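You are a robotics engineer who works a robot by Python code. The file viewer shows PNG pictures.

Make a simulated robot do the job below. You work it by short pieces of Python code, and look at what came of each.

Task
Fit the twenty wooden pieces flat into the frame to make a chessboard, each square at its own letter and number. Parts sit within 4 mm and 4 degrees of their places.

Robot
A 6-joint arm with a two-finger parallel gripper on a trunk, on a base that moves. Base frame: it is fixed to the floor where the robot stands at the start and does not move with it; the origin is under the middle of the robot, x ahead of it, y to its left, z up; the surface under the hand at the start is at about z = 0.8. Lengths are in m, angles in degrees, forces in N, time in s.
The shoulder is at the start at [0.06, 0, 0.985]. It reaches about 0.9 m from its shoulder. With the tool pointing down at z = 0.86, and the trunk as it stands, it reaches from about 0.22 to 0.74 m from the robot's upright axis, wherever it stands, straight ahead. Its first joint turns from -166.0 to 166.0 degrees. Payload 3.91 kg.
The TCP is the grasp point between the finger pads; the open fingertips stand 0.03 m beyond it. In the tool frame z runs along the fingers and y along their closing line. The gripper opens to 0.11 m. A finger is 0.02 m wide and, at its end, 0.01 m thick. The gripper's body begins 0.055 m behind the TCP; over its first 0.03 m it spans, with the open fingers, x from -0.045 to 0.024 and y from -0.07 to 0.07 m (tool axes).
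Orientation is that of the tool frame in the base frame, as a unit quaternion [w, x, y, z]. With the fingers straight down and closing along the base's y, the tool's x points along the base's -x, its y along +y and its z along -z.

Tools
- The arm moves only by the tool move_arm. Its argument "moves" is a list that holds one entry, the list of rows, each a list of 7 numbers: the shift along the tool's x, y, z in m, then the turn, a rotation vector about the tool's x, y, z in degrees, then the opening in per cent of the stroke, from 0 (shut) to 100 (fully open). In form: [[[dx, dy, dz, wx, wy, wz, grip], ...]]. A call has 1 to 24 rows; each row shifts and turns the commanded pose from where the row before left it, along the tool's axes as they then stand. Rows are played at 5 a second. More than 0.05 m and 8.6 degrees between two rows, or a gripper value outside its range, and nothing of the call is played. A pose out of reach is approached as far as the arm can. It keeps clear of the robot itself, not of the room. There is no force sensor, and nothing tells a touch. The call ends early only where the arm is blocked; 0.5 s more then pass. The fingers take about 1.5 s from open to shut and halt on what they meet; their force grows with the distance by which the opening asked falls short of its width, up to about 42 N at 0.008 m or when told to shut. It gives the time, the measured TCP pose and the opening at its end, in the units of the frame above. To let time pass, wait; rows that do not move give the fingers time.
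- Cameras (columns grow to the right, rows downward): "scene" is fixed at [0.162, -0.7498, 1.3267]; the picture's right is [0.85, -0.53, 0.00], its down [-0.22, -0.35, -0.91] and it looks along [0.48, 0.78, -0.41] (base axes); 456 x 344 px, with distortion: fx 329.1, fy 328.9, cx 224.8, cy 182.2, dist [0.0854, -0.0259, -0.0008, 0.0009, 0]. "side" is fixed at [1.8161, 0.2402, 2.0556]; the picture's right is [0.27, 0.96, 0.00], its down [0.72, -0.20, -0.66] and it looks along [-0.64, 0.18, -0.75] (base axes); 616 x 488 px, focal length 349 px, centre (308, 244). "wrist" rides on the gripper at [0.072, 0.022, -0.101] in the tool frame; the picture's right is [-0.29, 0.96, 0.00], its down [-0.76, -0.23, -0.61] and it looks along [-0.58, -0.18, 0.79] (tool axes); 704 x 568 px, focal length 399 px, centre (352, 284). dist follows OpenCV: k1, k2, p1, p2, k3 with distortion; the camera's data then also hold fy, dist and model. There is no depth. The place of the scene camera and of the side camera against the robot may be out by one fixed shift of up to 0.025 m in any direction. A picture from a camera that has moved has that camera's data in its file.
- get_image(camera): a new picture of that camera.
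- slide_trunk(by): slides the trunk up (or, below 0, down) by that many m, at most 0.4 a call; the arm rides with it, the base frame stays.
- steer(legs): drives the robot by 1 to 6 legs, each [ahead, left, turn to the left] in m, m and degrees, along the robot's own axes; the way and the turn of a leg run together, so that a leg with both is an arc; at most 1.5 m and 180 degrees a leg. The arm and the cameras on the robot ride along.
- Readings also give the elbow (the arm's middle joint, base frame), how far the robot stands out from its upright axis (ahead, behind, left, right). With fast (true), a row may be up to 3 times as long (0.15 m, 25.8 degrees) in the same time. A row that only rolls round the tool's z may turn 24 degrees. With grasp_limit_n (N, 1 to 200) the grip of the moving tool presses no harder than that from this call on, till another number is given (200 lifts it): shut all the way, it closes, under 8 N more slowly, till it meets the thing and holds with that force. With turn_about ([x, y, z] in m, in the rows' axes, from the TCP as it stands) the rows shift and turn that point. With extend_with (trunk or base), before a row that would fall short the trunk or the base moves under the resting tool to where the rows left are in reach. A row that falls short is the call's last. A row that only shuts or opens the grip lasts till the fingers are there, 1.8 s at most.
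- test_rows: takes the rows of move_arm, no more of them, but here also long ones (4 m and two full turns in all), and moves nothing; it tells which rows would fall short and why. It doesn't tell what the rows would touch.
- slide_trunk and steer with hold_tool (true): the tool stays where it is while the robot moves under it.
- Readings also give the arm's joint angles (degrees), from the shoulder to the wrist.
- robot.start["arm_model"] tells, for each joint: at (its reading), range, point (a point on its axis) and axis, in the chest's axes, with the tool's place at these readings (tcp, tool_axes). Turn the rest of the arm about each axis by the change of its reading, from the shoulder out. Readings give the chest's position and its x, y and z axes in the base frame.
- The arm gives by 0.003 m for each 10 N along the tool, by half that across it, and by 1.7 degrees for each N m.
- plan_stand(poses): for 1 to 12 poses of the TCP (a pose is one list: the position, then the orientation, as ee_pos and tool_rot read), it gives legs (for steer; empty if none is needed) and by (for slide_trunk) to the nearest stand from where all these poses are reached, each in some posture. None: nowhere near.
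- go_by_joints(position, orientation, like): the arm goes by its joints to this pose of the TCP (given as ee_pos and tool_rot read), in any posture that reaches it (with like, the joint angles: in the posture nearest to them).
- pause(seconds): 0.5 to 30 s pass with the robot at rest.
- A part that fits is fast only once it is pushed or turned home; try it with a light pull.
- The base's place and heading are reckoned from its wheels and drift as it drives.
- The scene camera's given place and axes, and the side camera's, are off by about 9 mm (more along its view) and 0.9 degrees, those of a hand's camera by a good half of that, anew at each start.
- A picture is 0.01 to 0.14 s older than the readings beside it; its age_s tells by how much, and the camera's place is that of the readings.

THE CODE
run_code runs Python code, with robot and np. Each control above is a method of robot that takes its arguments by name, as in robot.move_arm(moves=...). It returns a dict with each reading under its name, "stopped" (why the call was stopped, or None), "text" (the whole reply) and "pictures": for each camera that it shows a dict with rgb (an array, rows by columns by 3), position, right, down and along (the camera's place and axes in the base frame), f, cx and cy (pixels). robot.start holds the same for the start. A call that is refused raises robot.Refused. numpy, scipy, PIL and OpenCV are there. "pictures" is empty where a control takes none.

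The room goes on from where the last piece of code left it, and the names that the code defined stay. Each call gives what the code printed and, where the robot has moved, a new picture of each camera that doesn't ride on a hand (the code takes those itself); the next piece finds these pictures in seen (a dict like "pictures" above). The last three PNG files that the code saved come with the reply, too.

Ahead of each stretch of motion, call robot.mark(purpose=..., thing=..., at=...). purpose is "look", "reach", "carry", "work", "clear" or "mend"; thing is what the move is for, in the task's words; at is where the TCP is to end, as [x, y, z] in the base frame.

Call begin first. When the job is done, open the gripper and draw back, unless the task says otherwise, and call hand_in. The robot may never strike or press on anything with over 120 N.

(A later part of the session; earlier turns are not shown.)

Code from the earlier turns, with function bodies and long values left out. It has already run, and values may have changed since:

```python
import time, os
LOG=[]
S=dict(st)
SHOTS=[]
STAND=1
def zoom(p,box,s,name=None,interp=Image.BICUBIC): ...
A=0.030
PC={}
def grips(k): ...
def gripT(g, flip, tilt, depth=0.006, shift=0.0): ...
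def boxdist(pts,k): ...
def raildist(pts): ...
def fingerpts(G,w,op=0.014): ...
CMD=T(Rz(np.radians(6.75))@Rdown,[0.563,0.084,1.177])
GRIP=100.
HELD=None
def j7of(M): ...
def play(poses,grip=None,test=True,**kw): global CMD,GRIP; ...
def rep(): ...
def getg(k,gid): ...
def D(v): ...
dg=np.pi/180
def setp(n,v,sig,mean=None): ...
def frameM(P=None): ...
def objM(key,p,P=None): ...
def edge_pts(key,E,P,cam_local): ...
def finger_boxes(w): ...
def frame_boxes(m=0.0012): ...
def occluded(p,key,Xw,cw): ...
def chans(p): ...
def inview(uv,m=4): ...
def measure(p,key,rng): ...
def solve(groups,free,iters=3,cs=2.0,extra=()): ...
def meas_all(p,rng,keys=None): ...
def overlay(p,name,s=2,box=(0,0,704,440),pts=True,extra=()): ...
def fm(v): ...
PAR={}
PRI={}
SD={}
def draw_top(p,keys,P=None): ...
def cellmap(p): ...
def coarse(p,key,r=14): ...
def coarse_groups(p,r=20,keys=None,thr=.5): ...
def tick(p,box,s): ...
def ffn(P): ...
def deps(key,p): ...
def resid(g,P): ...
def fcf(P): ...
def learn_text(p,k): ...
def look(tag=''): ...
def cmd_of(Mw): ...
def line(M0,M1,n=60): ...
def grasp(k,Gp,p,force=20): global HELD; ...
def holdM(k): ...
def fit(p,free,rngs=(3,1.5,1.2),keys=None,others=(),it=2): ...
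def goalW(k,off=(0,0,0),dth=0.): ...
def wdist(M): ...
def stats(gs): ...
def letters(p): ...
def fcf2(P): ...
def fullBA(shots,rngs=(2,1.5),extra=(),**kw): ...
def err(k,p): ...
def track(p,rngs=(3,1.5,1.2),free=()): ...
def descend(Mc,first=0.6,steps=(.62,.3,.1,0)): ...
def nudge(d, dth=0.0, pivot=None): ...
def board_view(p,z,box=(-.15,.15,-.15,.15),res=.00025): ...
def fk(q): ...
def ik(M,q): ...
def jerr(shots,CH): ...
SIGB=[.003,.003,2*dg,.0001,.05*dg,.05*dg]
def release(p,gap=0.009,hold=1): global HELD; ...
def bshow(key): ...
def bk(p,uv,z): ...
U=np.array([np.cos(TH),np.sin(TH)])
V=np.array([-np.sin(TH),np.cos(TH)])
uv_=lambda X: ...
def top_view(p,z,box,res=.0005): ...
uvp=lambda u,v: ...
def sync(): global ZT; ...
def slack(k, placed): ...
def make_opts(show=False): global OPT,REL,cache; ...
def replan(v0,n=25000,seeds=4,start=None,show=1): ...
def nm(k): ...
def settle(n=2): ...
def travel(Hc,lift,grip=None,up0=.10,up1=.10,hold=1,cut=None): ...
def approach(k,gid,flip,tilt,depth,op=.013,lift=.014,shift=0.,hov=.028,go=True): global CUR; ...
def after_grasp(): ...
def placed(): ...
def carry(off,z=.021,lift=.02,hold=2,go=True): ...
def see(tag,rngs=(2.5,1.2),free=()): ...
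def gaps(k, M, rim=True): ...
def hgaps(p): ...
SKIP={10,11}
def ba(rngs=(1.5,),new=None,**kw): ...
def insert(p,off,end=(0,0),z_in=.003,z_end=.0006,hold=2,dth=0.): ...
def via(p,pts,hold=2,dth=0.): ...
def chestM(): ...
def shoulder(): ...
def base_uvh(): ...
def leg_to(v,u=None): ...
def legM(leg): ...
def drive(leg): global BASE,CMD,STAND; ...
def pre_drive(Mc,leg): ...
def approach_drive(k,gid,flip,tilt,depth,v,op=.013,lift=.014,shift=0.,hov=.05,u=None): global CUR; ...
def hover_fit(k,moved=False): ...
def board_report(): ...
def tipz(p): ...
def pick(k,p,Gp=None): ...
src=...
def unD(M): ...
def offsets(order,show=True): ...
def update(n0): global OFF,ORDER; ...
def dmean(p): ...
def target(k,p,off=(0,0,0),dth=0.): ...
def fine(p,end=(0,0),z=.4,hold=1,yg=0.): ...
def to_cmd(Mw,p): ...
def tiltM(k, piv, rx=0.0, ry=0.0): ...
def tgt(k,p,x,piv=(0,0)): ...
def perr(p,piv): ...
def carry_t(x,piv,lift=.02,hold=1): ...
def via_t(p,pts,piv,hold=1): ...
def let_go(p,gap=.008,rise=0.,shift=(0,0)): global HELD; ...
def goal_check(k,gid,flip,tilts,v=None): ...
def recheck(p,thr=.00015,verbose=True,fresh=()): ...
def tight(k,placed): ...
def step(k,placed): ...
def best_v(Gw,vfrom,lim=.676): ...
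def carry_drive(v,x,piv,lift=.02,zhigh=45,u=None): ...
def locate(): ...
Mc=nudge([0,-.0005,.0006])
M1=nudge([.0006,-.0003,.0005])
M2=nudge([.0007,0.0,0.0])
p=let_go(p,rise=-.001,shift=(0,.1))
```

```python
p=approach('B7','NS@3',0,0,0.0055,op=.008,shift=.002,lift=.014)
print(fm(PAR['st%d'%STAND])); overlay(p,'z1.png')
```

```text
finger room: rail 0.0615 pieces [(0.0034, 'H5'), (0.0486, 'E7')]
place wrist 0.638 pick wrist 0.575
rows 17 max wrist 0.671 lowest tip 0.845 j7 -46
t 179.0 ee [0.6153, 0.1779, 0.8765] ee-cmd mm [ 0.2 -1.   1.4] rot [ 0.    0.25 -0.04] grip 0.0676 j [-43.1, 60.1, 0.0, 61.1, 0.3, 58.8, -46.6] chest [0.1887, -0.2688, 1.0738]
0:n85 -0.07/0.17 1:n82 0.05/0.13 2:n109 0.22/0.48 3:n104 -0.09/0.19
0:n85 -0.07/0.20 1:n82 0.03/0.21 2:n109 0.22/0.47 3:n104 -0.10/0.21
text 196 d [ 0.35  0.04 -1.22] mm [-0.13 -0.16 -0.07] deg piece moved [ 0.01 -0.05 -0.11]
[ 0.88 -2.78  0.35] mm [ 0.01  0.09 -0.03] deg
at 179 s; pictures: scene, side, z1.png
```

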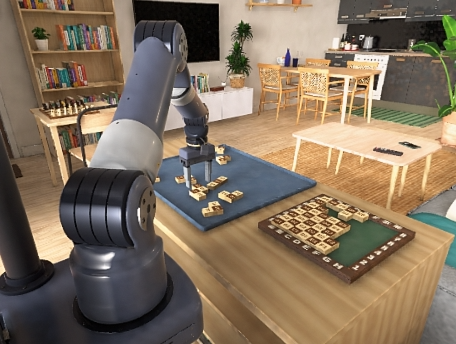

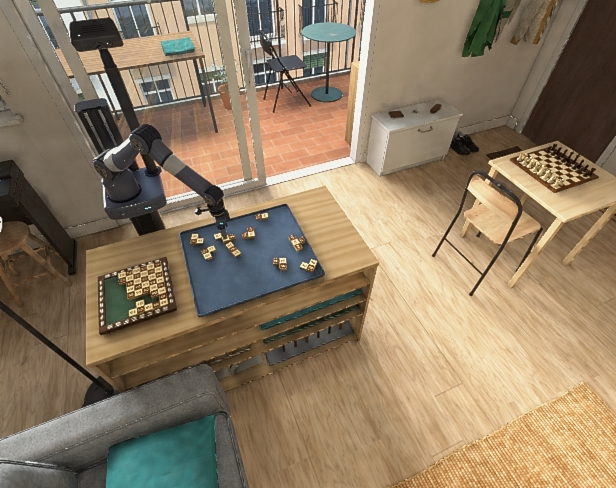

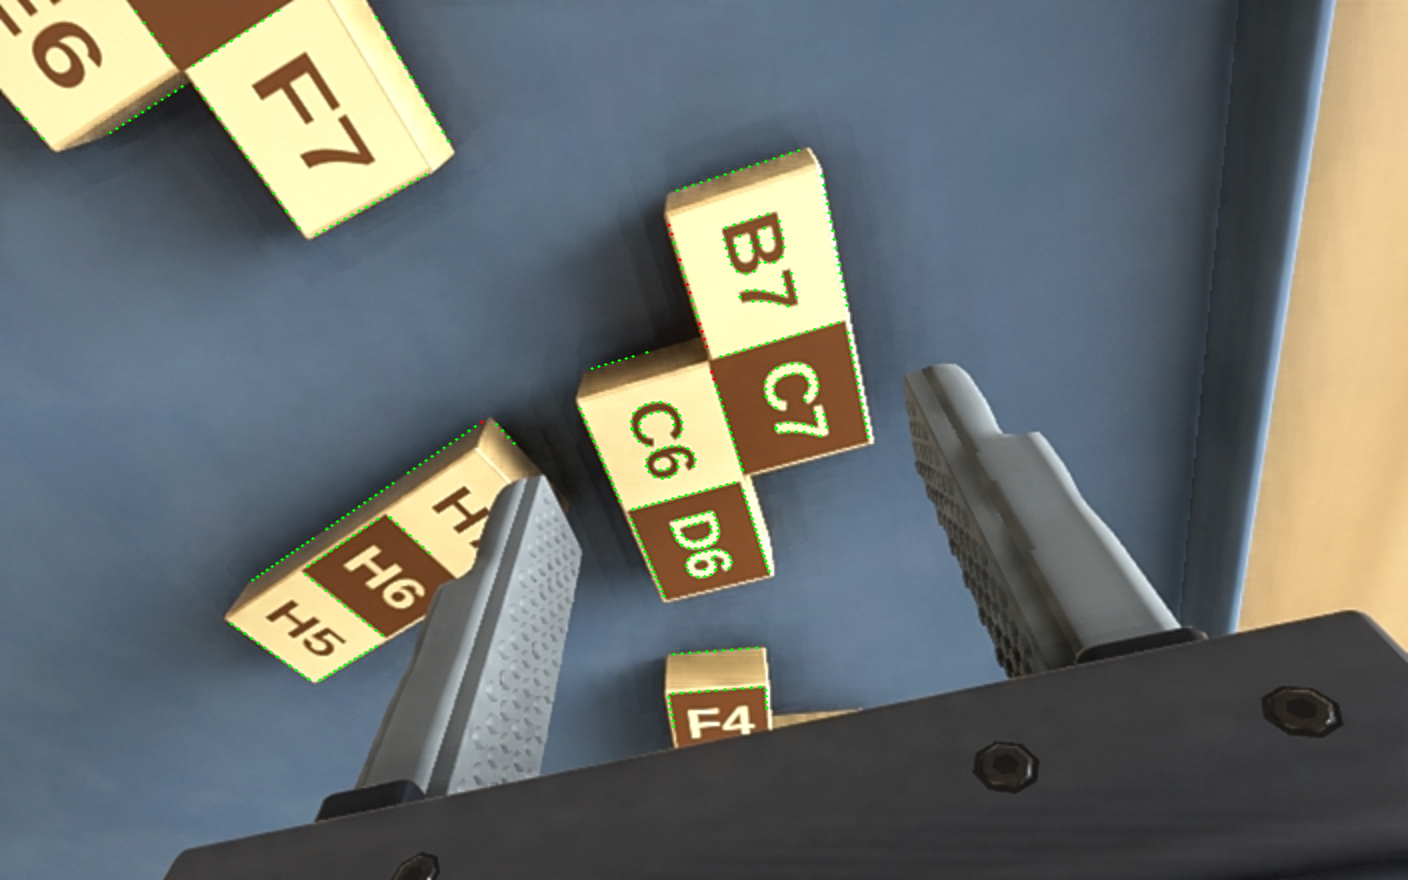

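```python
k='B7'; p=pick(k,p); piv=(3,5.01)
p=carry_t((1.0,2.0,19,6,0),piv)
overlay(p,'z1.png')
```

```text
correction in tool axes [-0.14 -0.02 28.67] mm [0.07 0.09 0.14] deg
0:n82 -0.07/0.17 1:n48 -0.06/0.20 2:n82 0.10/0.45 3:n65 -0.12/0.21 4:n196 -0.06/0.16
grip 0.0591 hold [-0.96  0.21 -0.19] mm [-0.27 -0.04 -0.09] deg d [-0.76  0.02 -0.31] mm [-0.09  0.01 -0.26] deg
rows 27 max wrist 0.612 lowest tip 0.845 j7 91
t 187.1 ee [0.8781, -0.1706, 0.8766] ee-cmd mm [ 0.5 -1.4  1.4] rot [0.01 0.27 0.05] grip 0.0586 j [-1.4, 66.1, 0.0, 48.8, -0.2, 58.9, 91.6] chest [0.1903, -0.2694, 1.0751]
0:n288 -0.01/0.16 1:n282 0.06/0.17 4:n1104 -0.03/0.21 12:n48 0.16/0.55 L:n3 1.69
  ERR [ 1.03  0.53 22.79] mm [ 5.71 -0.11  0.13] deg | d [-0.    0.49 -0.73] mm [ 0.21 -0.11 -0.18] deg | hold [-0.97  0.15 -0.18] mm [-0.36 -0.03 -0.13] deg
pivot off [ 1.14  2.21 19.94] mm, turn [ 5.72 -0.12  0.14] deg {'E:D7': -0.61, 'N:A7': -0.98, 'N:D7': -1.25, 'S:A5': 3.07, 'S:B4': 2.2, 'S:D5': 2.14, 'W:A5': 2.16, 'W:A7': 2.24} 13.32
at 187 s; pictures: scene, side, z1.png
```

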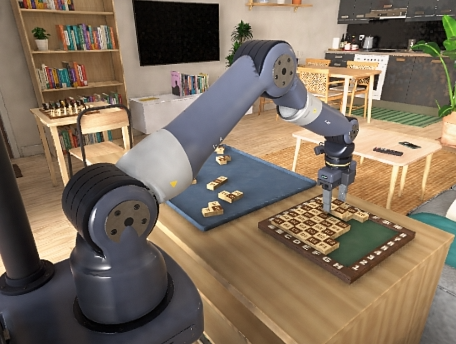

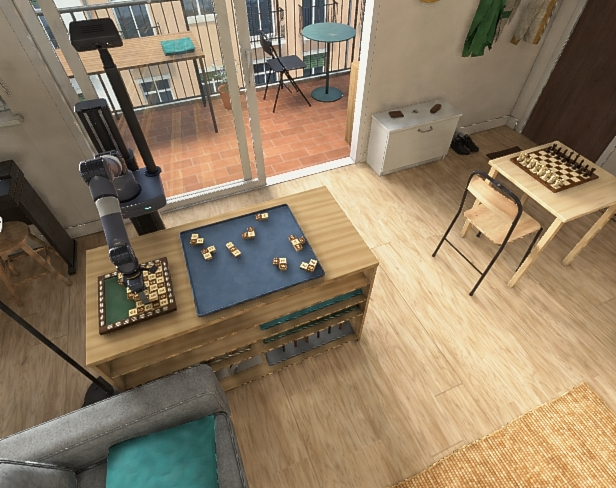

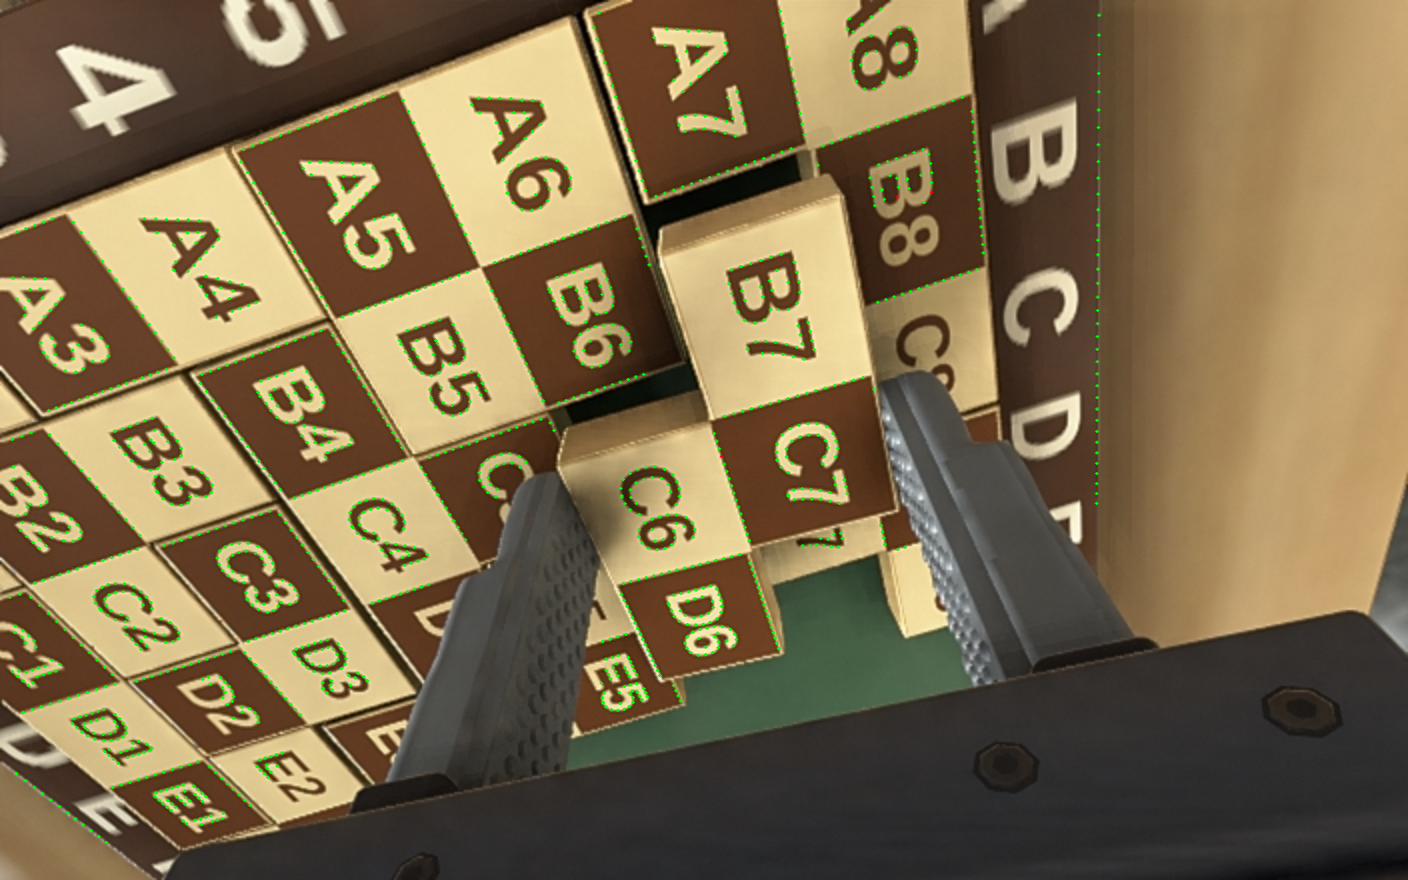

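```python
print([(g['ids'].tolist(),g['fn'](PAR).round(1).tolist()) for g in p['L']])
p=via_t(p,[(.9,2.0,16,6,0),(.7,1.9,13.7,6,0),(.1,.6,13.4,6,0),(-.4,-1.0,13.4,6,0)],piv)
```

```text
[([9, 10, 19], [-1.9, 0.4, -3.3, 1.5, -0.4, 0.1])]
0:n278 -0.05/0.16 1:n262 0.02/0.28 4:n1042 -0.04/0.28 12:n38 -0.14/0.58 L:n1 0.45
  ERR [-0.58 -2.7  16.81] mm [ 6.01  0.14 -0.31] deg | d [ 0.13  0.43 -0.9 ] mm [0.14 0.03 0.18] deg | hold [-0.98  0.16 -0.17] mm [-0.35 -0.03 -0.13] deg
moved B4 by 0.49 mm: bB4_67j x -0.46 y 0.39 th 0.75 z -0.03 tilt 0.05 0.03 -> bB4_81 x -0.61 y -0.15 th 0.48 z -0.05 tilt 0.05 0.02
moved D5 by 1.06 mm: bD550 x 0.45 y 0.68 th 0.03 z 0.02 tilt -0.02 -0.02 -> bD5_81 x 0.34 y -0.38 th 0.68 z 0.02 tilt -0.02 -0.02
pivot off [-0.79 -1.08 13.71] mm, turn [ 6.    0.16 -0.32] deg {'E:D7': 0.84, 'N:A7': 2.05, 'N:D7': 2.05, 'S:A5': 0.01, 'S:B4': -0.43, 'S:D5': -0.17, 'W:A5': 0.22, 'W:A7': 0.65} tip 7.09
at 189 s; pictures: scene, side
```

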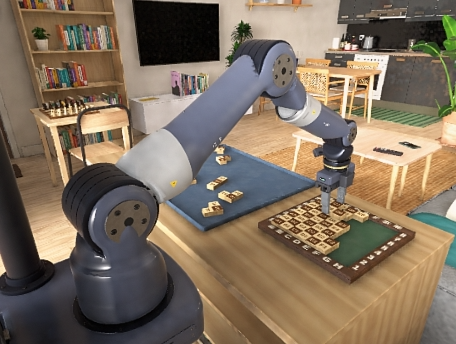

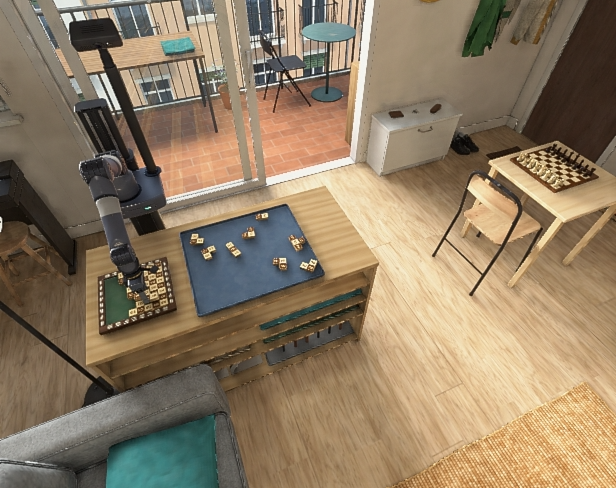

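```python
p=via_t(p,[(-.5,-.3,13.4,5,0),(-.5,-.15,13.1,3,0),(-.5,-.15,12.6,1.2,0),(-.5,-.15,11.3,0,0),(-.5,-.15,8.5,0,0),(-.5,-.15,6.5,0,0)],piv)
overlay(p,'z1.png')
```

```text
0:n278 -0.02/0.40 1:n229 0.05/0.35 4:n1001 -0.05/0.37 12:n38 -0.47/0.70 L:n3 3.23
  ERR [-0.1  -0.48  5.46] mm [-0.29 -0.06  0.08] deg | d [-0.27  0.15  0.33] mm [ 0.41 -0.15 -0.  ] deg | hold [-0.97  0.15 -0.19] mm [-0.37  0.07 -0.14] deg
moved D7 by 0.67 mm: bD777 x -0.24 y 0.31 th 0.24 z 0.05 tilt 0.01 0.01 -> bD7_82 x -0.27 y 0.83 th -0.35 z 0.04 tilt 0.01 0.01
moved A7 by 0.75 mm: bA768 x -0.65 y 0.36 th -0.03 z 0.05 tilt 0.03 0.01 -> bA7_82 x -0.48 y 1.07 th -0.15 z -0.17 tilt 0.01 0.02
joint: moved 0.71 mm: bA356 x -0.53 y -0.12 th -0.10 z -0.03 tilt 0.01 0.01 -> bA3_82j x -0.51 y -0.79 th -0.16 z 0.00 tilt -0.00 -0.00
joint: moved 0.79 mm: bB4_81 x -0.64 y -0.18 th 0.47 z -0.03 tilt 0.01 -0.01 -> bB4_82j x -0.67 y -1.04 th 0.30 z -0.05 tilt 0.01 0.00
joint: moved 0.73 mm: bA5_67j x -0.41 y -0.64 th 0.29 z -0.00 tilt 0.02 -0.01 -> bA5_82j x -0.37 y -1.42 th -0.04 z -0.03 tilt 0.01 0.00
joint: moved 0.47 mm: bD5_81 x 0.23 y -0.39 th 0.54 z 0.00 tilt 0.00 -0.00 -> bD5_82j x 0.33 y -0.92 th 0.78 z 0.01 tilt -0.00 -0.00
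0:n286 -0.04/0.17 1:n262 0.05/0.14 4:n1082 -0.04/0.20 12:n40 0.25/0.41 L:n3 2.46
pivot off [-0.02 -1.09  5.72] mm, turn [ 0.   -0.04  0.16] deg {'E:D7': 0.53, 'N:A7': 2.05, 'N:D7': 1.91, 'S:A5': 0.76, 'S:B4': 0.46, 'S:D5': 0.62, 'W:A5': 0.84, 'W:A7': 0.92} tip 0.1
at 190 s; pictures: scene, side, z1.png
```

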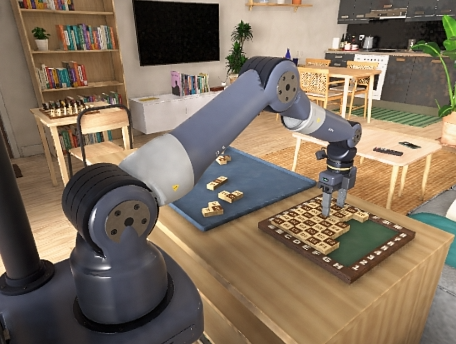

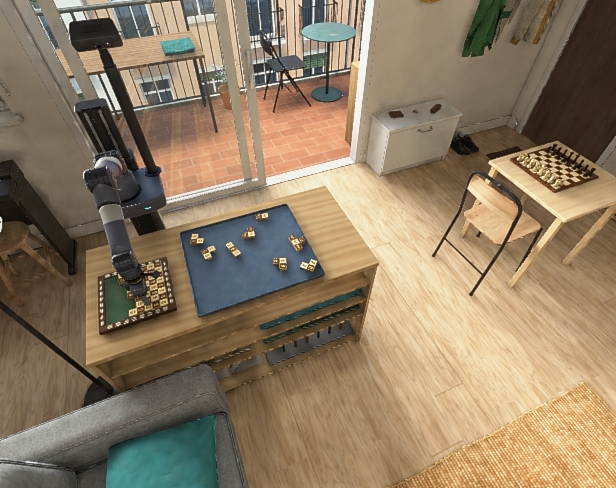

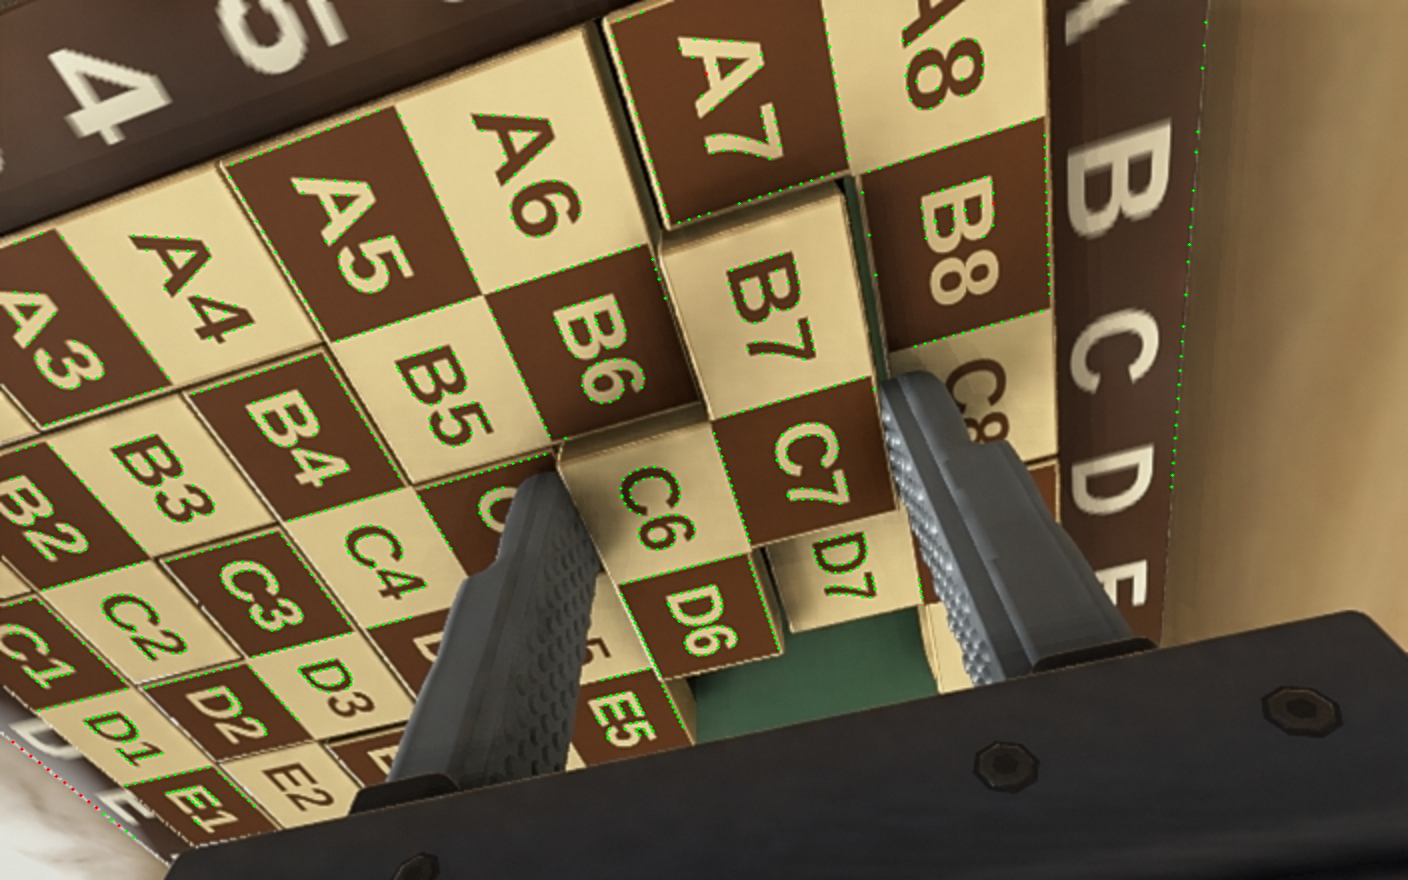

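```python
src=src.replace("w=np.clip(((im-lo)/(hi-lo)-.35)/.45,0,1)","w=np.clip(((im-lo)/(hi-lo)-.25)/.25,0,1)").replace("sg.append(.3)","sg.append(.4)"); exec(src)
def recheck(p,thr=.00015,verbose=True,fresh=()):
    moved=list(fresh); d='d%d'%p['id']; meas_all(p,4)
    cand=[g['key'] for g in p['g'] if g['key'][0]=='b' and g['key'] not in moved and len(g['E'])>=15]
    if not cand: track(p,(1.2,),moved); return moved
    sv={c:(PAR[c].copy(),PRI[c],SD.get(c)) for c in cand}; sig={c:.0006 for c in cand}
    def mvd(c):
        g=[g for g in p['g'] if g['key']==c]
        if not g: return 0.
        X=edge_pts(c,g[0]['E'],PAR,None)[:,:2]; dv=PAR[c]-sv[c][0]; return float(np.sqrt(np.mean((dv[0]-dv[2]*X[:,1])**2+(dv[1]+dv[2]*X[:,0])**2)))
    for it,rng in enumerate((4,2.5,1.5,1.2,0,0,0)):
        for c in cand: PRI[c]=(sv[c][0].copy(),np.array([sig[c],sig[c],sig[c]/.035,2e-5,.01*dg,.01*dg]))
        gs=meas_all(p,rng) if rng else p['g']+p['L']
        solve(gs,[d]+([PC[HELD]['key']] if HELD else [])+moved+cand,2 if rng else 1)
        if it>=2: sig={c:.00005+.7*mvd(c) for c in cand}
    res={c:(PAR[c].copy(),mvd(c)) for c in cand if mvd(c)>thr+.8*np.hypot(*SD[c][:2])}
    for c in cand: PAR[c],PRI[c],SD[c]=sv[c]
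    for c,(v,mv) in res.items():
        k=c[1:3]; nk='b'+k+'_%d_%d'%(p['id'],len(PAR)); setp(nk,v,[.001,.001,1*dg]+SIGB[3:],mean=np.r_[PAR[c][:3],0,0,0]); PC[k]['key']=nk; p['keys']=[nk if x==c else x for x in p['keys']]; moved.append(nk)
    s=track(p,(1.2,),moved)
    if verbose:
        for c,(v,mv) in res.items(): print('moved %s %.2f mm:'%(c[1:3],mv*1e3),(PAR[c][:3]*[1e3,1e3,1/dg]).round(2),'->',(PAR[PC[c[1:3]]['key']][:3]*[1e3,1e3,1/dg]).round(2))
        if res: print(s)
    return moved
SKIP|={81,82}
t0=time.time(); ba((1.3,),quiet=True); print(time.time()-t0)
for kk,key in zip(PC,SHOTS[80]['keys'][1:]):
    if key[0]=='b': PC[kk]['key']=key
p['keys']=['fr']+[q['key'] for q in PC.values()]
recheck(p); SKIP.discard(82); print(perr(p,piv),hgaps(p),tipz(p)); print([(g['ids'].tolist(),g['fn'](PAR).round(1).tolist()) for g in p['L']])
p=let_go(p,.006,rise=.0007); overlay(p,'z1.png',pts=False)
```

```text
30.50015091896057
moved A3 0.77 mm: [-0.53 -0.15 -0.07] -> [-0.54 -0.87 -0.1 ]
moved B4 1.37 mm: [-0.48  0.39  0.75] -> [-0.73 -1.08  0.35]
moved A5 0.87 mm: [-0.42 -0.65  0.31] -> [-0.46 -1.51  0.01]
moved D5 1.61 mm: [0.43 0.68 0.04] -> [ 0.25 -0.91  0.68]
0:n286 -0.03/0.16 1:n263 0.05/0.14 4:n1082 -0.04/0.20 12:n40 0.48/0.71 L:n3 0.39
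pivot off [-0.11 -1.12  5.75] mm, turn [ 0.03 -0.08  0.22] deg {'E:D7': 0.67, 'N:A7': 2.06, 'N:D7': 1.93, 'S:A5': 0.76, 'S:B4': 0.46, 'S:D5': 0.6, 'W:A5': 0.84, 'W:A7': 0.93} 0.08
[([9, 10, 19], [-0.5, -0.1, -0.7, 0.3, -0.4, -0.1])]
0:n300 -0.01/0.17 1:n327 0.06/0.17 4:n1077 -0.04/0.23 12:n33 0.29/0.47 L:n3 0.40
  d [ 0.38 -0.41  0.6 ] mm [ 0.17 -0.23 -0.1 ] deg
moved B4 0.23 mm: [-0.73 -1.08  0.35] -> [-0.72 -1.34  0.21]
0:n300 -0.01/0.16 1:n327 0.04/0.15 4:n1080 -0.04/0.21 12:n37 0.31/0.68 L:n3 0.40
bB783 x -0.11 y -1.25 th 0.18 z -0.33 tilt -0.30 -0.12 {'E:D7': 0.5, 'N:A7': 2.22, 'N:D7': 2.09, 'S:A5': 0.64, 'S:B4': 0.6, 'S:D5': 0.41, 'W:A5': 0.99, 'W:A7': 1.1}
flat: bB783 x -0.26 y -1.23 th 0.23 z -0.03 tilt -0.01 -0.01
at 191 s; pictures: scene, side, z1.png
```

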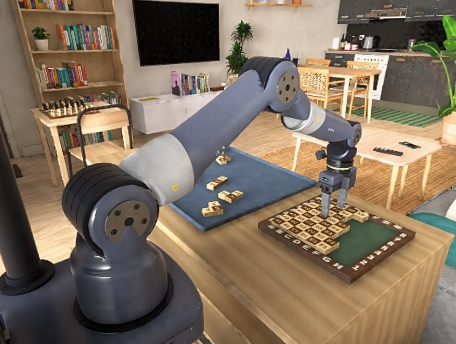

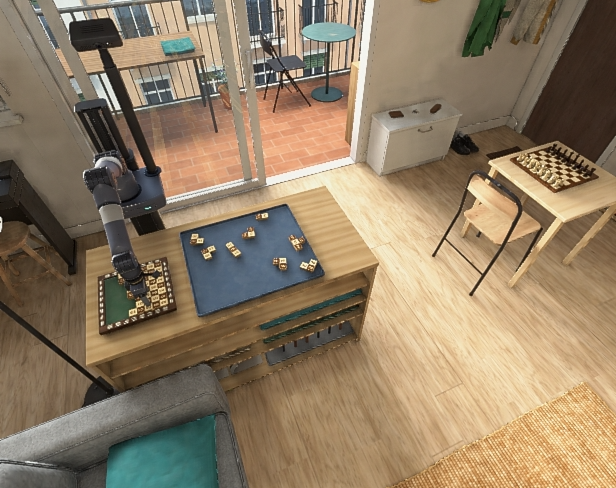

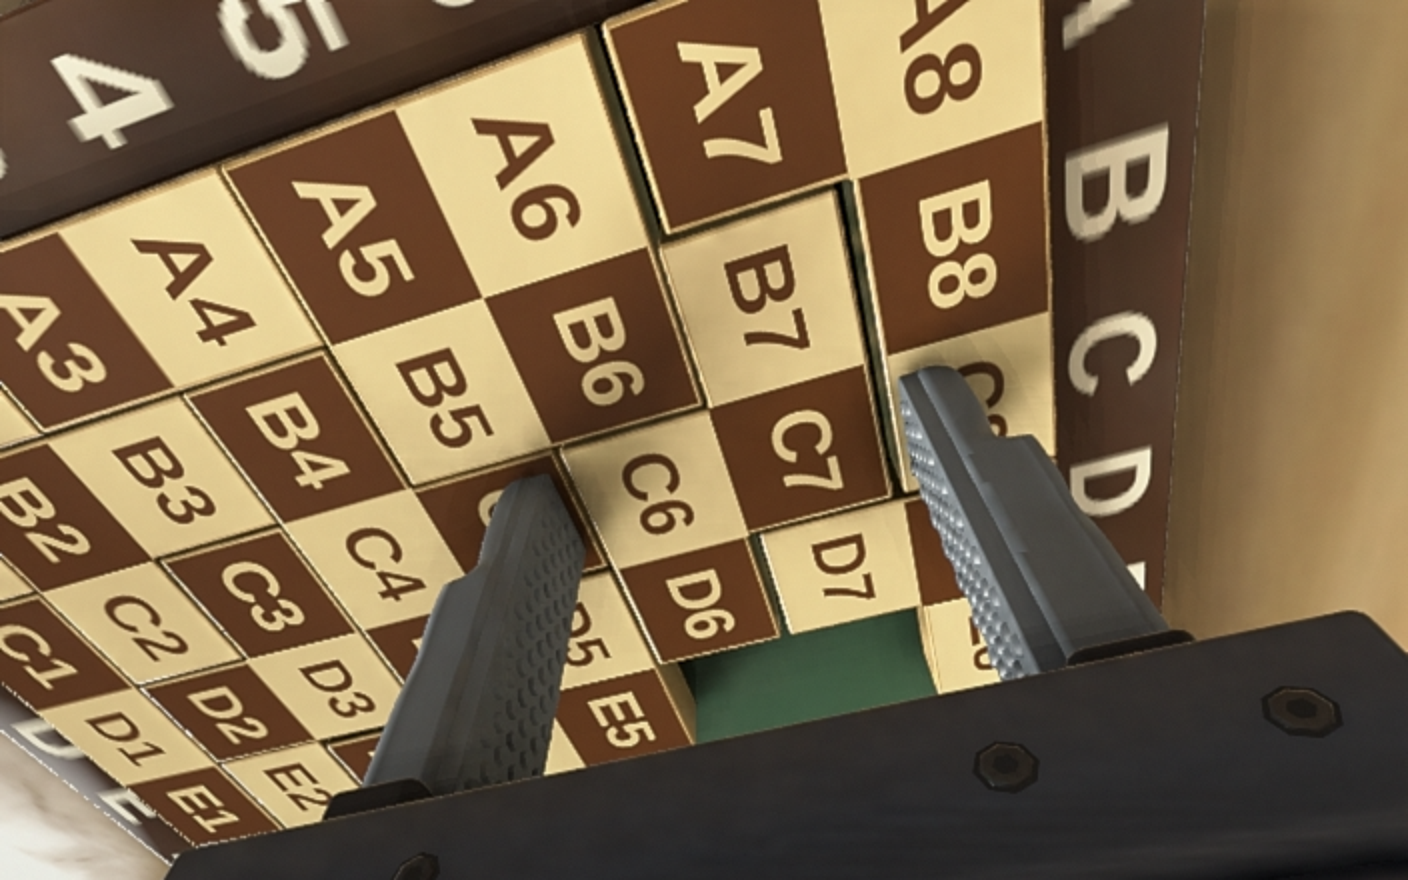

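```python
ba(new=SHOTS[82:],quiet=True); board_report(); make_opts(); ORDER=replan(-0.30,n=6000,seeds=6,show=2)
for t in (18,20,22):
    Gp=gripT(getg('F6','NS@7'),1,t,.011); print(t,best_v(objM('tF6',None)@Gp,-.3),best_v(goalW('F6')@Gp,.3))
```

```text
bA125 x -0.49 y -0.58 th -0.12 z -0.04 tilt 0.02 -0.01 {'E:B2': 0.59, 'E:C1': 0.49, 'N:A3': 0.25, 'N:B2': 0.3, 'S:rim': 0.02, 'W:rim': 0.13}
bB783 x -0.27 y -1.23 th 0.23 z -0.03 tilt -0.01 -0.00 {'E:D7': 0.69, 'N:A7': 2.1, 'N:D7': 2.01, 'S:A5': 0.7, 'S:B4': 0.7, 'S:D5': 0.52, 'W:A5': 0.81, 'W:A7': 0.89}
bC119 x -0.54 y -0.39 th -0.35 z 0.01 tilt -0.02 0.05 {'E:F1': -0.02, 'N:B2': -0.12, 'N:C3': 0.01, 'N:F1': 0.52, 'S:rim': 0.01, 'W:A1': 0.49}
bA3_82_186 x -0.53 y -0.89 th -0.09 z -0.01 tilt 0.00 -0.00 {'E:B2': 0.67, 'E:B4': 0.35, 'N:A5': -0.05, 'S:A1': 0.25, 'W:rim': 0.09}
bB2_61 x -0.41 y -0.85 th 0.08 z -0.03 tilt -0.02 -0.01 {'E:C3': 0.34, 'N:B4': -0.02, 'N:C3': 0.51, 'S:A1': 0.3, 'S:C1': -0.12, 'W:A1': 0.59, 'W:A3': 0.67}
bC3_61 x -0.51 y -0.91 th -0.22 z -0.05 tilt -0.00 -0.03 {'E:D5': 1.48, 'E:F1': 0.14, 'N:B4': -0.01, 'S:B2': 0.51, 'S:C1': 0.01, 'W:B2': 0.34}
bB4_83_192 x -0.71 y -1.33 th 0.22 z -0.03 tilt 0.01 -0.01 {'E:D5': 1.29, 'N:A5': 0.5, 'N:B7': 0.7, 'N:D5': 0.59, 'S:B2': -0.02, 'S:C3': -0.01, 'W:A3': 0.35, 'W:A5': 0.2}
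bD777 x -0.32 y 0.35 th 0.23 z 0.00 tilt 0.01 0.01 {'N:rim': 0.18, 'S:B7': 2.01, 'W:A7': 0.84, 'W:B7': 0.69}
bA768 x -0.67 y 0.35 th -0.02 z 0.06 tilt 0.03 0.01 {'E:B7': 0.88, 'E:D7': 0.84, 'N:rim': 0.3, 'S:A5': 2.47, 'S:B7': 2.1, 'W:rim': -0.01}
bA5_82_188 x -0.46 y -1.51 th 0.03 z -0.04 tilt 0.01 0.00 {'E:B4': 0.2, 'E:B7': 0.81, 'N:A7': 2.47, 'N:B7': 0.7, 'S:A3': -0.05, 'S:B4': 0.5, 'W:rim': 0.2}
bF143 x -1.07 y -0.69 th -0.21 z 0.05 tilt 0.00 0.01 {'N:D5': 0.2, 'S:C1': 0.52, 'S:rim': -0.11, 'W:C1': -0.02, 'W:C3': 0.14}
bD5_82_189 x 0.22 y -0.88 th 0.60 z 0.01 tilt -0.00 -0.00 {'N:B7': 0.52, 'S:B4': 0.6, 'S:F1': 0.22, 'W:B4': 1.29, 'W:C3': 1.48}
[34.97, 34.97, 34.97, 34.97, 34.97, 34.97]
E7 NS@6 30 0 0 -0.3 -0.3 -62 84   ['p', None, 'p', 'p']
F6 NS@7 30 1 20 0.22 -0.22 -35 -112   ['p', None, None, 'p']
H5 NS@8 90 0 0 -0.22 -0.22 -73 72   ['p', 'r', None, None]
G5 EW@4 60 1 0 0.14 -0.04 31 -33   ['p', 'r', None, 'p']
G8 EW@7 30 1 0 0.08 -0.22 116 -14 DROP  ['p', 'r', 'p', 'r']
H2 EW@2.5 30 1 0 -0.22 -0.22 -22 -21   [None, 'r', None, 'p']
G1 NS@7 60 0 0 -0.22 -0.22 -44 70   ['p', 'r', 'r', 'p']
F3 NS@6 60 1 0 -0.22 -0.22 55 -104 DROP  ['p', 'p', 'p', 'p']

E7 NS@6 30 0 0 -0.3 -0.3 -62 84   ['p', None, 'p', 'p']
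F6 NS@7 30 1 20 0.22 -0.22 -35 -112   ['p', None, None, 'p']
H5 NS@8 90 0 0 -0.22 -0.22 -73 72   ['p', 'r', None, None]
G5 EW@4 60 1 0 0.14 -0.04 31 -33   ['p', 'r', None, 'p']
G8 EW@7 30 1 0 0.08 -0.22 116 -14 DROP  ['p', 'r', 'p', 'r']
H2 EW@2.5 30 1 0 -0.22 -0.22 -22 -21   [None, 'r', None, 'p']
G1 NS@7 60 0 0 -0.22 -0.22 -44 70   ['p', 'r', 'r', 'p']
F3 NS@6 60 1 0 -0.22 -0.22 55 -104 DROP  ['p', 'p', 'p', 'p']

18 (0.3380507214376422, 0.6775, 0.338) (-0.20897357843163078, 0.6253, -0.466)
20 (0.2591656794067769, 0.672, 0.333) (-0.21672291852445913, 0.6253, -0.474)
22 (0.2148333289250908, 0.6666, 0.327) (-0.22437441537334502, 0.6253, -0.481)
at 191 s; pictures: none, as the robot has not moved
```

```python
import inspect
board_report()
grid=[['..']*8 for _ in range(8)]
print({k:list(v.keys()) for k,v in list(PC.items())[:1]})
for k,q in PC.items(): print(k,q['state'],q.get('cells'),np.round(q['cen']/A,2))
print(base_uvh(), CMD.round(4), GRIP, S['joint angles'])
```

```text
bA125 x -0.49 y -0.58 th -0.12 z -0.04 tilt 0.02 -0.01 {'E:B2': 0.59, 'E:C1': 0.49, 'N:A3': 0.25, 'N:B2': 0.3, 'S:rim': 0.02, 'W:rim': 0.13}
bB783 x -0.27 y -1.23 th 0.23 z -0.03 tilt -0.01 -0.00 {'E:D7': 0.69, 'N:A7': 2.1, 'N:D7': 2.01, 'S:A5': 0.7, 'S:B4': 0.7, 'S:D5': 0.52, 'W:A5': 0.81, 'W:A7': 0.89}
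bC119 x -0.54 y -0.39 th -0.35 z 0.01 tilt -0.02 0.05 {'E:F1': -0.02, 'N:B2': -0.12, 'N:C3': 0.01, 'N:F1': 0.52, 'S:rim': 0.01, 'W:A1': 0.49}
bA3_82_186 x -0.53 y -0.89 th -0.09 z -0.01 tilt 0.00 -0.00 {'E:B2': 0.67, 'E:B4': 0.35, 'N:A5': -0.05, 'S:A1': 0.25, 'W:rim': 0.09}
bB2_61 x -0.41 y -0.85 th 0.08 z -0.03 tilt -0.02 -0.01 {'E:C3': 0.34, 'N:B4': -0.02, 'N:C3': 0.51, 'S:A1': 0.3, 'S:C1': -0.12, 'W:A1': 0.59, 'W:A3': 0.67}
bC3_61 x -0.51 y -0.91 th -0.22 z -0.05 tilt -0.00 -0.03 {'E:D5': 1.48, 'E:F1': 0.14, 'N:B4': -0.01, 'S:B2': 0.51, 'S:C1': 0.01, 'W:B2': 0.34}
bB4_83_192 x -0.71 y -1.33 th 0.22 z -0.03 tilt 0.01 -0.01 {'E:D5': 1.29, 'N:A5': 0.5, 'N:B7': 0.7, 'N:D5': 0.59, 'S:B2': -0.02, 'S:C3': -0.01, 'W:A3': 0.35, 'W:A5': 0.2}
bD777 x -0.32 y 0.35 th 0.23 z 0.00 tilt 0.01 0.01 {'N:rim': 0.18, 'S:B7': 2.01, 'W:A7': 0.84, 'W:B7': 0.69}
bA768 x -0.67 y 0.35 th -0.02 z 0.06 tilt 0.03 0.01 {'E:B7': 0.88, 'E:D7': 0.84, 'N:rim': 0.3, 'S:A5': 2.47, 'S:B7': 2.1, 'W:rim': -0.01}
bA5_82_188 x -0.46 y -1.51 th 0.03 z -0.04 tilt 0.01 0.00 {'E:B4': 0.2, 'E:B7': 0.81, 'N:A7': 2.47, 'N:B7': 0.7, 'S:A3': -0.05, 'S:B4': 0.5, 'W:rim': 0.2}
bF143 x -1.07 y -0.69 th -0.21 z 0.05 tilt 0.00 0.01 {'N:D5': 0.2, 'S:C1': 0.52, 'S:rim': -0.11, 'W:C1': -0.02, 'W:C3': 0.14}
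bD5_82_189 x 0.22 y -0.88 th 0.60 z 0.01 tilt -0.00 -0.00 {'N:B7': 0.52, 'S:B4': 0.6, 'S:F1': 0.22, 'W:B4': 1.29, 'W:C3': 1.48}
{'A1': ['name', 'labels', 'cells', 'cen', 'M', 'state', 'key', 'text']}
A1 board [(0, 0), (1, 0), (0, 1)] [0.83 0.83]
G1 tray [(6, 0), (7, 0), (6, 1)] [6.83 0.83]
B7 board [(1, 6), (2, 6), (2, 5), (3, 5)] [2.5 6. ]
E7 tray [(4, 6), (5, 6), (4, 5)] [4.83 6.17]
C1 board [(2, 0), (3, 0), (4, 0)] [3.5 0.5]
A3 board [(0, 2), (0, 3)] [0.5 3. ]
B2 board [(1, 1), (2, 1), (1, 2)] [1.83 1.83]
C3 board [(2, 2), (3, 2), (3, 1)] [3.17 2.17]
B4 board [(1, 3), (2, 3), (3, 3), (2, 4)] [2.5  3.75]
H5 tray [(7, 4), (7, 5), (7, 6)] [7.5 5.5]
F3 tray [(5, 2), (5, 3), (6, 2)] [5.83 2.83]
D7 board [(3, 6), (3, 7), (4, 7)] [3.83 7.17]
A7 board [(0, 6), (0, 7), (1, 7), (2, 7)] [1.25 7.25]
A5 board [(0, 4), (0, 5), (1, 4), (1, 5)] [1. 5.]
F1 board [(5, 0), (5, 1), (4, 1)] [5.17 1.17]
G5 tray [(6, 4), (6, 3), (7, 3)] [6.83 3.83]
F6 tray [(5, 5), (5, 4), (6, 5)] [5.83 5.17]
G8 tray [(6, 7), (5, 7), (7, 7), (6, 6)] [6.5  7.25]
D5 board [(3, 4), (4, 4), (4, 3), (4, 2)] [4.25 3.75]
H2 tray [(7, 1), (7, 2)] [7.5 2. ]
(np.float64(0.1566077376958511), np.float64(-0.29515644434997934), np.float64(0.006125043460144197)) [[-0.12    0.9927  0.01    0.8793]
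 [ 0.9928  0.12    0.0011 -0.1676]
 [-0.0001  0.0101 -0.9999  0.8599]
 [ 0.      0.      0.      1.    ]] 59.63636363636364 [-1.5, 71.2, 0.0, 41.1, -0.1, 67.3, 91.7]
at 191 s; pictures: none, as the robot has not moved
```

```python
make_opts()
for k in ['G8','E7','F6','H5','G5','H2','G1','F3']:
    print('---',k,[(g['id'],round(g['w'],3)) for g in grips(k)])
    M=PC[k]['M']; print('   yaw',round(np.degrees(np.arctan2(M[1,0],M[0,0])),1),'pos',M[:3,3].round(3))
    for g in grips(k):
        G=PC[k]['M']@gripT(g,0,0); fp=fingerpts(G,g['w'],0.011)
        print('   ',g['id'],'rail',round(raildist(fp),4),{j:round(boxdist(fp,j),4) for j in PC if j!=k and PC[j]['state']=='tray' and boxdist(fp,j)<0.006})
print(U,V)
F=frameM(); print(F.round(3))
from PIL import Image
Image.fromarray(seen['side']['rgb']).resize((1232,976),Image.LANCZOS).save('s1.png')
```

```text
--- G8 [('EW@7', 0.03), ('EW@8', 0.09), ('NS@6', 0.03), ('NS@7', 0.06), ('NS@8', 0.03)]
   yaw -168.7 pos [0.744 0.501 0.822]
    EW@7 rail 0.0089 {}
    EW@8 rail 0.0364 {}
    NS@6 rail 0.0177 {}
    NS@7 rail -0.0099 {}
    NS@8 rail 0.0224 {}
--- E7 [('EW@6', 0.03), ('EW@7', 0.06), ('NS@5', 0.06), ('NS@6', 0.03)]
   yaw 104.4 pos [0.692 0.091 0.822]
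    EW@6 rail 0.0616 {}
    EW@7 rail 0.0576 {}
    NS@5 rail 0.0751 {}
    NS@6 rail 0.1049 {}
--- F6 [('EW@5', 0.03), ('EW@6', 0.06), ('NS@6', 0.06), ('NS@7', 0.03)]
   yaw -128.1 pos [0.896 0.519 0.822]
    EW@5 rail -0.0061 {}
    EW@6 rail 0.0082 {}
    NS@6 rail -0.006 {}
    NS@7 rail 0.0293 {}
--- H5 [('EW@5', 0.03), ('EW@6', 0.03), ('EW@7', 0.03), ('EW@5.5', 0.03), ('EW@6.5', 0.03), ('NS@8', 0.09)]
   yaw 113.8 pos [0.707 0.205 0.822]
    EW@5 rail 0.188 {}
    EW@6 rail 0.1792 {}
    EW@7 rail 0.1514 {}
    EW@5.5 rail 0.1836 {}
    EW@6.5 rail 0.1657 {}
    NS@8 rail 0.1378 {}
--- G5 [('EW@4', 0.06), ('EW@5', 0.03), ('NS@7', 0.06), ('NS@8', 0.03)]
   yaw -101.8 pos [0.846 0.399 0.822]
    EW@4 rail 0.1024 {}
    EW@5 rail 0.0739 {}
    NS@7 rail 0.0609 {}
    NS@8 rail 0.0989 {}
--- H2 [('EW@2', 0.03), ('EW@3', 0.03), ('EW@2.5', 0.03), ('NS@8', 0.06)]
   yaw -4.1 pos [0.527 0.376 0.822]
    EW@2 rail 0.0056 {}
    EW@3 rail 0.0112 {}
    EW@2.5 rail 0.0084 {}
    NS@8 rail 0.0219 {}
--- G1 [('EW@1', 0.06), ('EW@2', 0.03), ('NS@7', 0.06), ('NS@8', 0.03)]
   yaw 77.7 pos [0.598 0.045 0.822]
    EW@1 rail 0.0197 {}
    EW@2 rail 0.0295 {}
    NS@7 rail 0.0176 {}
    NS@8 rail 0.0557 {}
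--- F3 [('EW@3', 0.06), ('EW@4', 0.03), ('NS@6', 0.06), ('NS@7', 0.03)]
   yaw 175.4 pos [0.625 0.294 0.822]
    EW@3 rail 0.0783 {}
    EW@4 rail 0.1019 {}
    NS@6 rail 0.1179 {}
    NS@7 rail 0.0944 {}
[0.99322407 0.11621509] [-0.11621509  0.99322407]
[[ 0.116  0.993  0.     0.827]
 [-0.993  0.116  0.    -0.224]
 [ 0.     0.     1.     0.828]
 [ 0.     0.     0.     1.   ]]
at 191 s; pictures: s1.png
```

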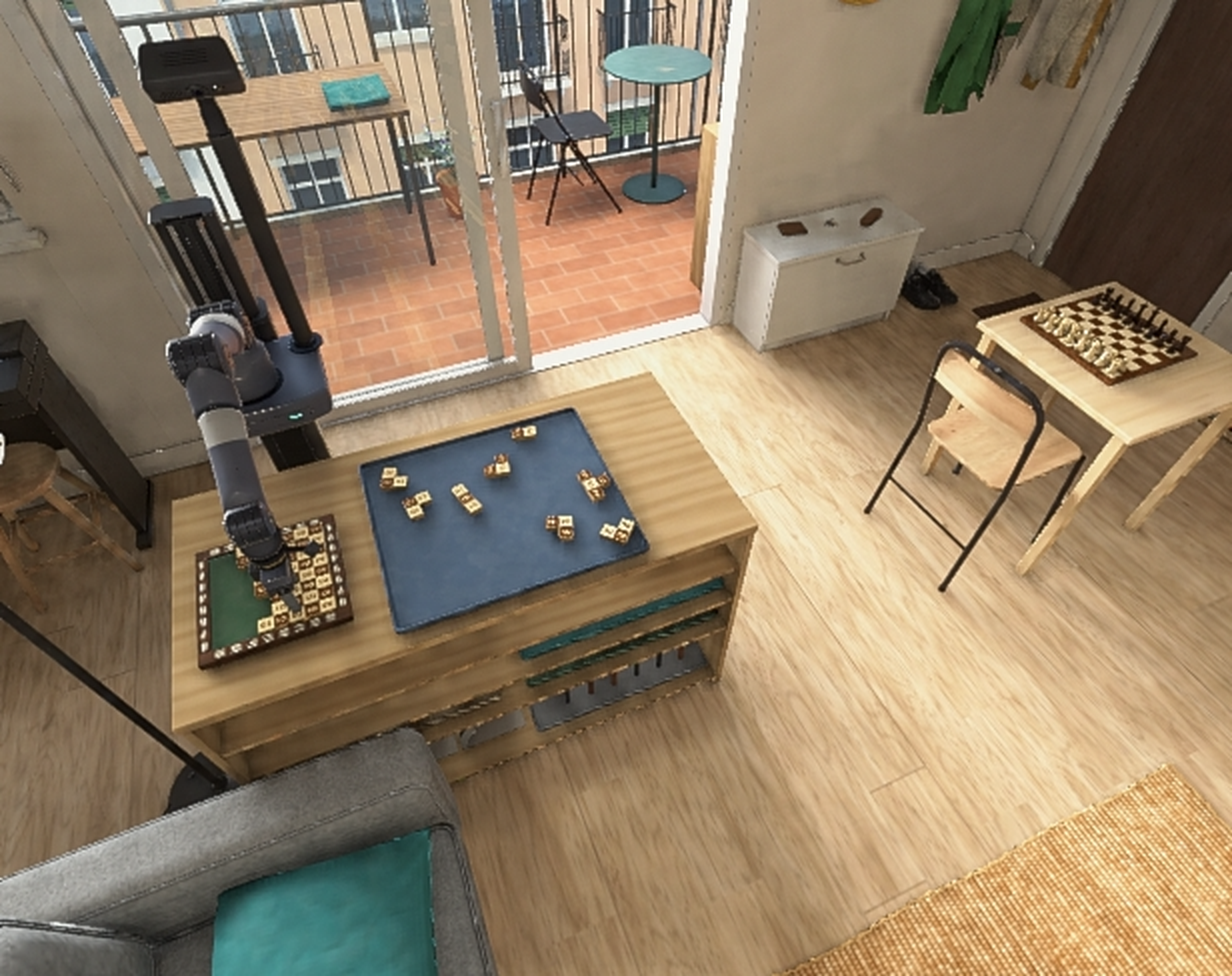

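```python
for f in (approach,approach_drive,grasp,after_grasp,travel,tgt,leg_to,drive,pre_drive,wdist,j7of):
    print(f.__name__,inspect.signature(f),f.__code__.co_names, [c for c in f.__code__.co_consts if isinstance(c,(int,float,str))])
def chk(k,gid,flip,tilt,vp,vq,depth=.006,shift=0):
    Gp=gripT(getg(k,gid),flip,tilt,depth,shift); Gw=objM('t'+k,None)@Gp; Hw=goalW(k,(0,0,.02))@Gp
    a=pre_drive(cmd_of(Gw),leg_to(vp)); b=pre_drive(cmd_of(Hw),leg_to(vq))
    print(k,gid,flip,tilt,'pick@%.2f %.3f j7 %d'%(vp,wdist(a),np.degrees(j7of(a))),'| place@%.2f %.3f j7 %d'%(vq,wdist(b),np.degrees(j7of(b))),'| best',best_v(Gw,-.3),best_v(Hw,.3))
for t in (16,20,22,24): chk('F6','NS@7',1,t,.24,-.22,.011)
for t in (0,4,8): 
  for fl in (0,1): chk('G8','EW@7',fl,t,.1,-.24)
```

```text
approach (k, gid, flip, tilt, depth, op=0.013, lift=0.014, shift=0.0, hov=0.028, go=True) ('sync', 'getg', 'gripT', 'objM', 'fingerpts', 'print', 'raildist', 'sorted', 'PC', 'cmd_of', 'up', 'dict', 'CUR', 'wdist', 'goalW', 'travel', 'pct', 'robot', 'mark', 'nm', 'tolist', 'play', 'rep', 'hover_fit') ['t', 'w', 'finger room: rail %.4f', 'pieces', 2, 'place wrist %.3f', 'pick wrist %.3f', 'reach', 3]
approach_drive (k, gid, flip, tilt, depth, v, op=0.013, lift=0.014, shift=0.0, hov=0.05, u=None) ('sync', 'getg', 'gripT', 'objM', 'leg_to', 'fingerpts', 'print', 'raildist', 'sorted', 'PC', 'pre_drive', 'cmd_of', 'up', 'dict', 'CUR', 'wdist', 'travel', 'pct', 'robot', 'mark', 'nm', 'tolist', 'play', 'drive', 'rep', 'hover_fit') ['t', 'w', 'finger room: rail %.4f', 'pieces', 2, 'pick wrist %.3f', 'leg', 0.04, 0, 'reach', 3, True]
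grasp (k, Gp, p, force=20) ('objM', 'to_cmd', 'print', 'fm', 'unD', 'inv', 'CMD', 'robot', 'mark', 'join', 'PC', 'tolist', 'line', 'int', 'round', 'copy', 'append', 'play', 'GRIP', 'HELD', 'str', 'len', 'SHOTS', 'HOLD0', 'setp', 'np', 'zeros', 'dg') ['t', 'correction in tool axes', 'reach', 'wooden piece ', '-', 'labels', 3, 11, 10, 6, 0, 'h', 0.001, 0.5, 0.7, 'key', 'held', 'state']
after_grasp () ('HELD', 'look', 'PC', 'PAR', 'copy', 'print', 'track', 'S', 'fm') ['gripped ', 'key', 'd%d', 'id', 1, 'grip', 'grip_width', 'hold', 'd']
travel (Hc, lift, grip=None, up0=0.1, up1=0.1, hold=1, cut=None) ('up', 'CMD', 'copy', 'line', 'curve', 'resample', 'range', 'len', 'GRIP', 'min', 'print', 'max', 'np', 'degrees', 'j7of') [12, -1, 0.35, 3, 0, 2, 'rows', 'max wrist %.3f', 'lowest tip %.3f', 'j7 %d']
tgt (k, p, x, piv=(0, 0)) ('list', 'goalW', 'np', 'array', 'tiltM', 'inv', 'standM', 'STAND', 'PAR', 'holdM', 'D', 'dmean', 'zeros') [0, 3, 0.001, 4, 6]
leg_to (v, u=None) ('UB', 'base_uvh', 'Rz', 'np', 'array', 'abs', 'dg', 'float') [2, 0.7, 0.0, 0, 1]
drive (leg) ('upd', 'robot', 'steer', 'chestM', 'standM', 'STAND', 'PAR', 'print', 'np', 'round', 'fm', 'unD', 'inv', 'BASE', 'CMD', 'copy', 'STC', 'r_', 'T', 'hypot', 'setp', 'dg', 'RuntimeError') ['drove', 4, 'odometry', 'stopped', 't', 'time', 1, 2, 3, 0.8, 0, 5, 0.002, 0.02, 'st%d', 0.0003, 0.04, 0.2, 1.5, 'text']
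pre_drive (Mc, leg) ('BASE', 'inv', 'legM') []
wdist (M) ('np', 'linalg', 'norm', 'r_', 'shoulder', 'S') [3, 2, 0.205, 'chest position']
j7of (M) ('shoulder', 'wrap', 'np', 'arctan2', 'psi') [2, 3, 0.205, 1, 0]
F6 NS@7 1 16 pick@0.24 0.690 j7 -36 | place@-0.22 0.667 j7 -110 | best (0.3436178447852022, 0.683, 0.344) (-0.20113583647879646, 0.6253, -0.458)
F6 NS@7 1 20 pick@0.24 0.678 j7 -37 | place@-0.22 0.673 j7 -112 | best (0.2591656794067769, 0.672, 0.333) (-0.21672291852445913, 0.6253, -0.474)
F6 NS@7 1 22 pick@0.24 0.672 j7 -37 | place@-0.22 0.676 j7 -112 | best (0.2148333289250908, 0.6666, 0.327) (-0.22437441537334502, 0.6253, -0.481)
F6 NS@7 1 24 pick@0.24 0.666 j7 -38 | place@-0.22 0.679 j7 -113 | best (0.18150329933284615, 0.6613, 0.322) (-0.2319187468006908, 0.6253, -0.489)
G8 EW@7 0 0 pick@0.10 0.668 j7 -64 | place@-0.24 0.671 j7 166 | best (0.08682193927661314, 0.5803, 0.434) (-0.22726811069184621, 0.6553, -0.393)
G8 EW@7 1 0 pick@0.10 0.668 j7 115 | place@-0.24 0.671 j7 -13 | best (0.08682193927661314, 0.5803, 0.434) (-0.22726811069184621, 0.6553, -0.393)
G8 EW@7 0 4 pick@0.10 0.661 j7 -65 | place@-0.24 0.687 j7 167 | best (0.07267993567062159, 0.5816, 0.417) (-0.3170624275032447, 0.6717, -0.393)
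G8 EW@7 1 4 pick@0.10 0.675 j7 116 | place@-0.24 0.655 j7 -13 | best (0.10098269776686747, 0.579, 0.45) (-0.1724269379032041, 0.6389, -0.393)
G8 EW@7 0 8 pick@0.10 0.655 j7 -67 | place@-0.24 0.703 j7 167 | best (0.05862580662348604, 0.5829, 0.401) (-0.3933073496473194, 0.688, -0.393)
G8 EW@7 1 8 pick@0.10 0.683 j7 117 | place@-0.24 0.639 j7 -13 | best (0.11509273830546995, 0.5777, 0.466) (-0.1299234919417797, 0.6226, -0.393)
at 191 s; pictures: none, as the robot has not moved
```

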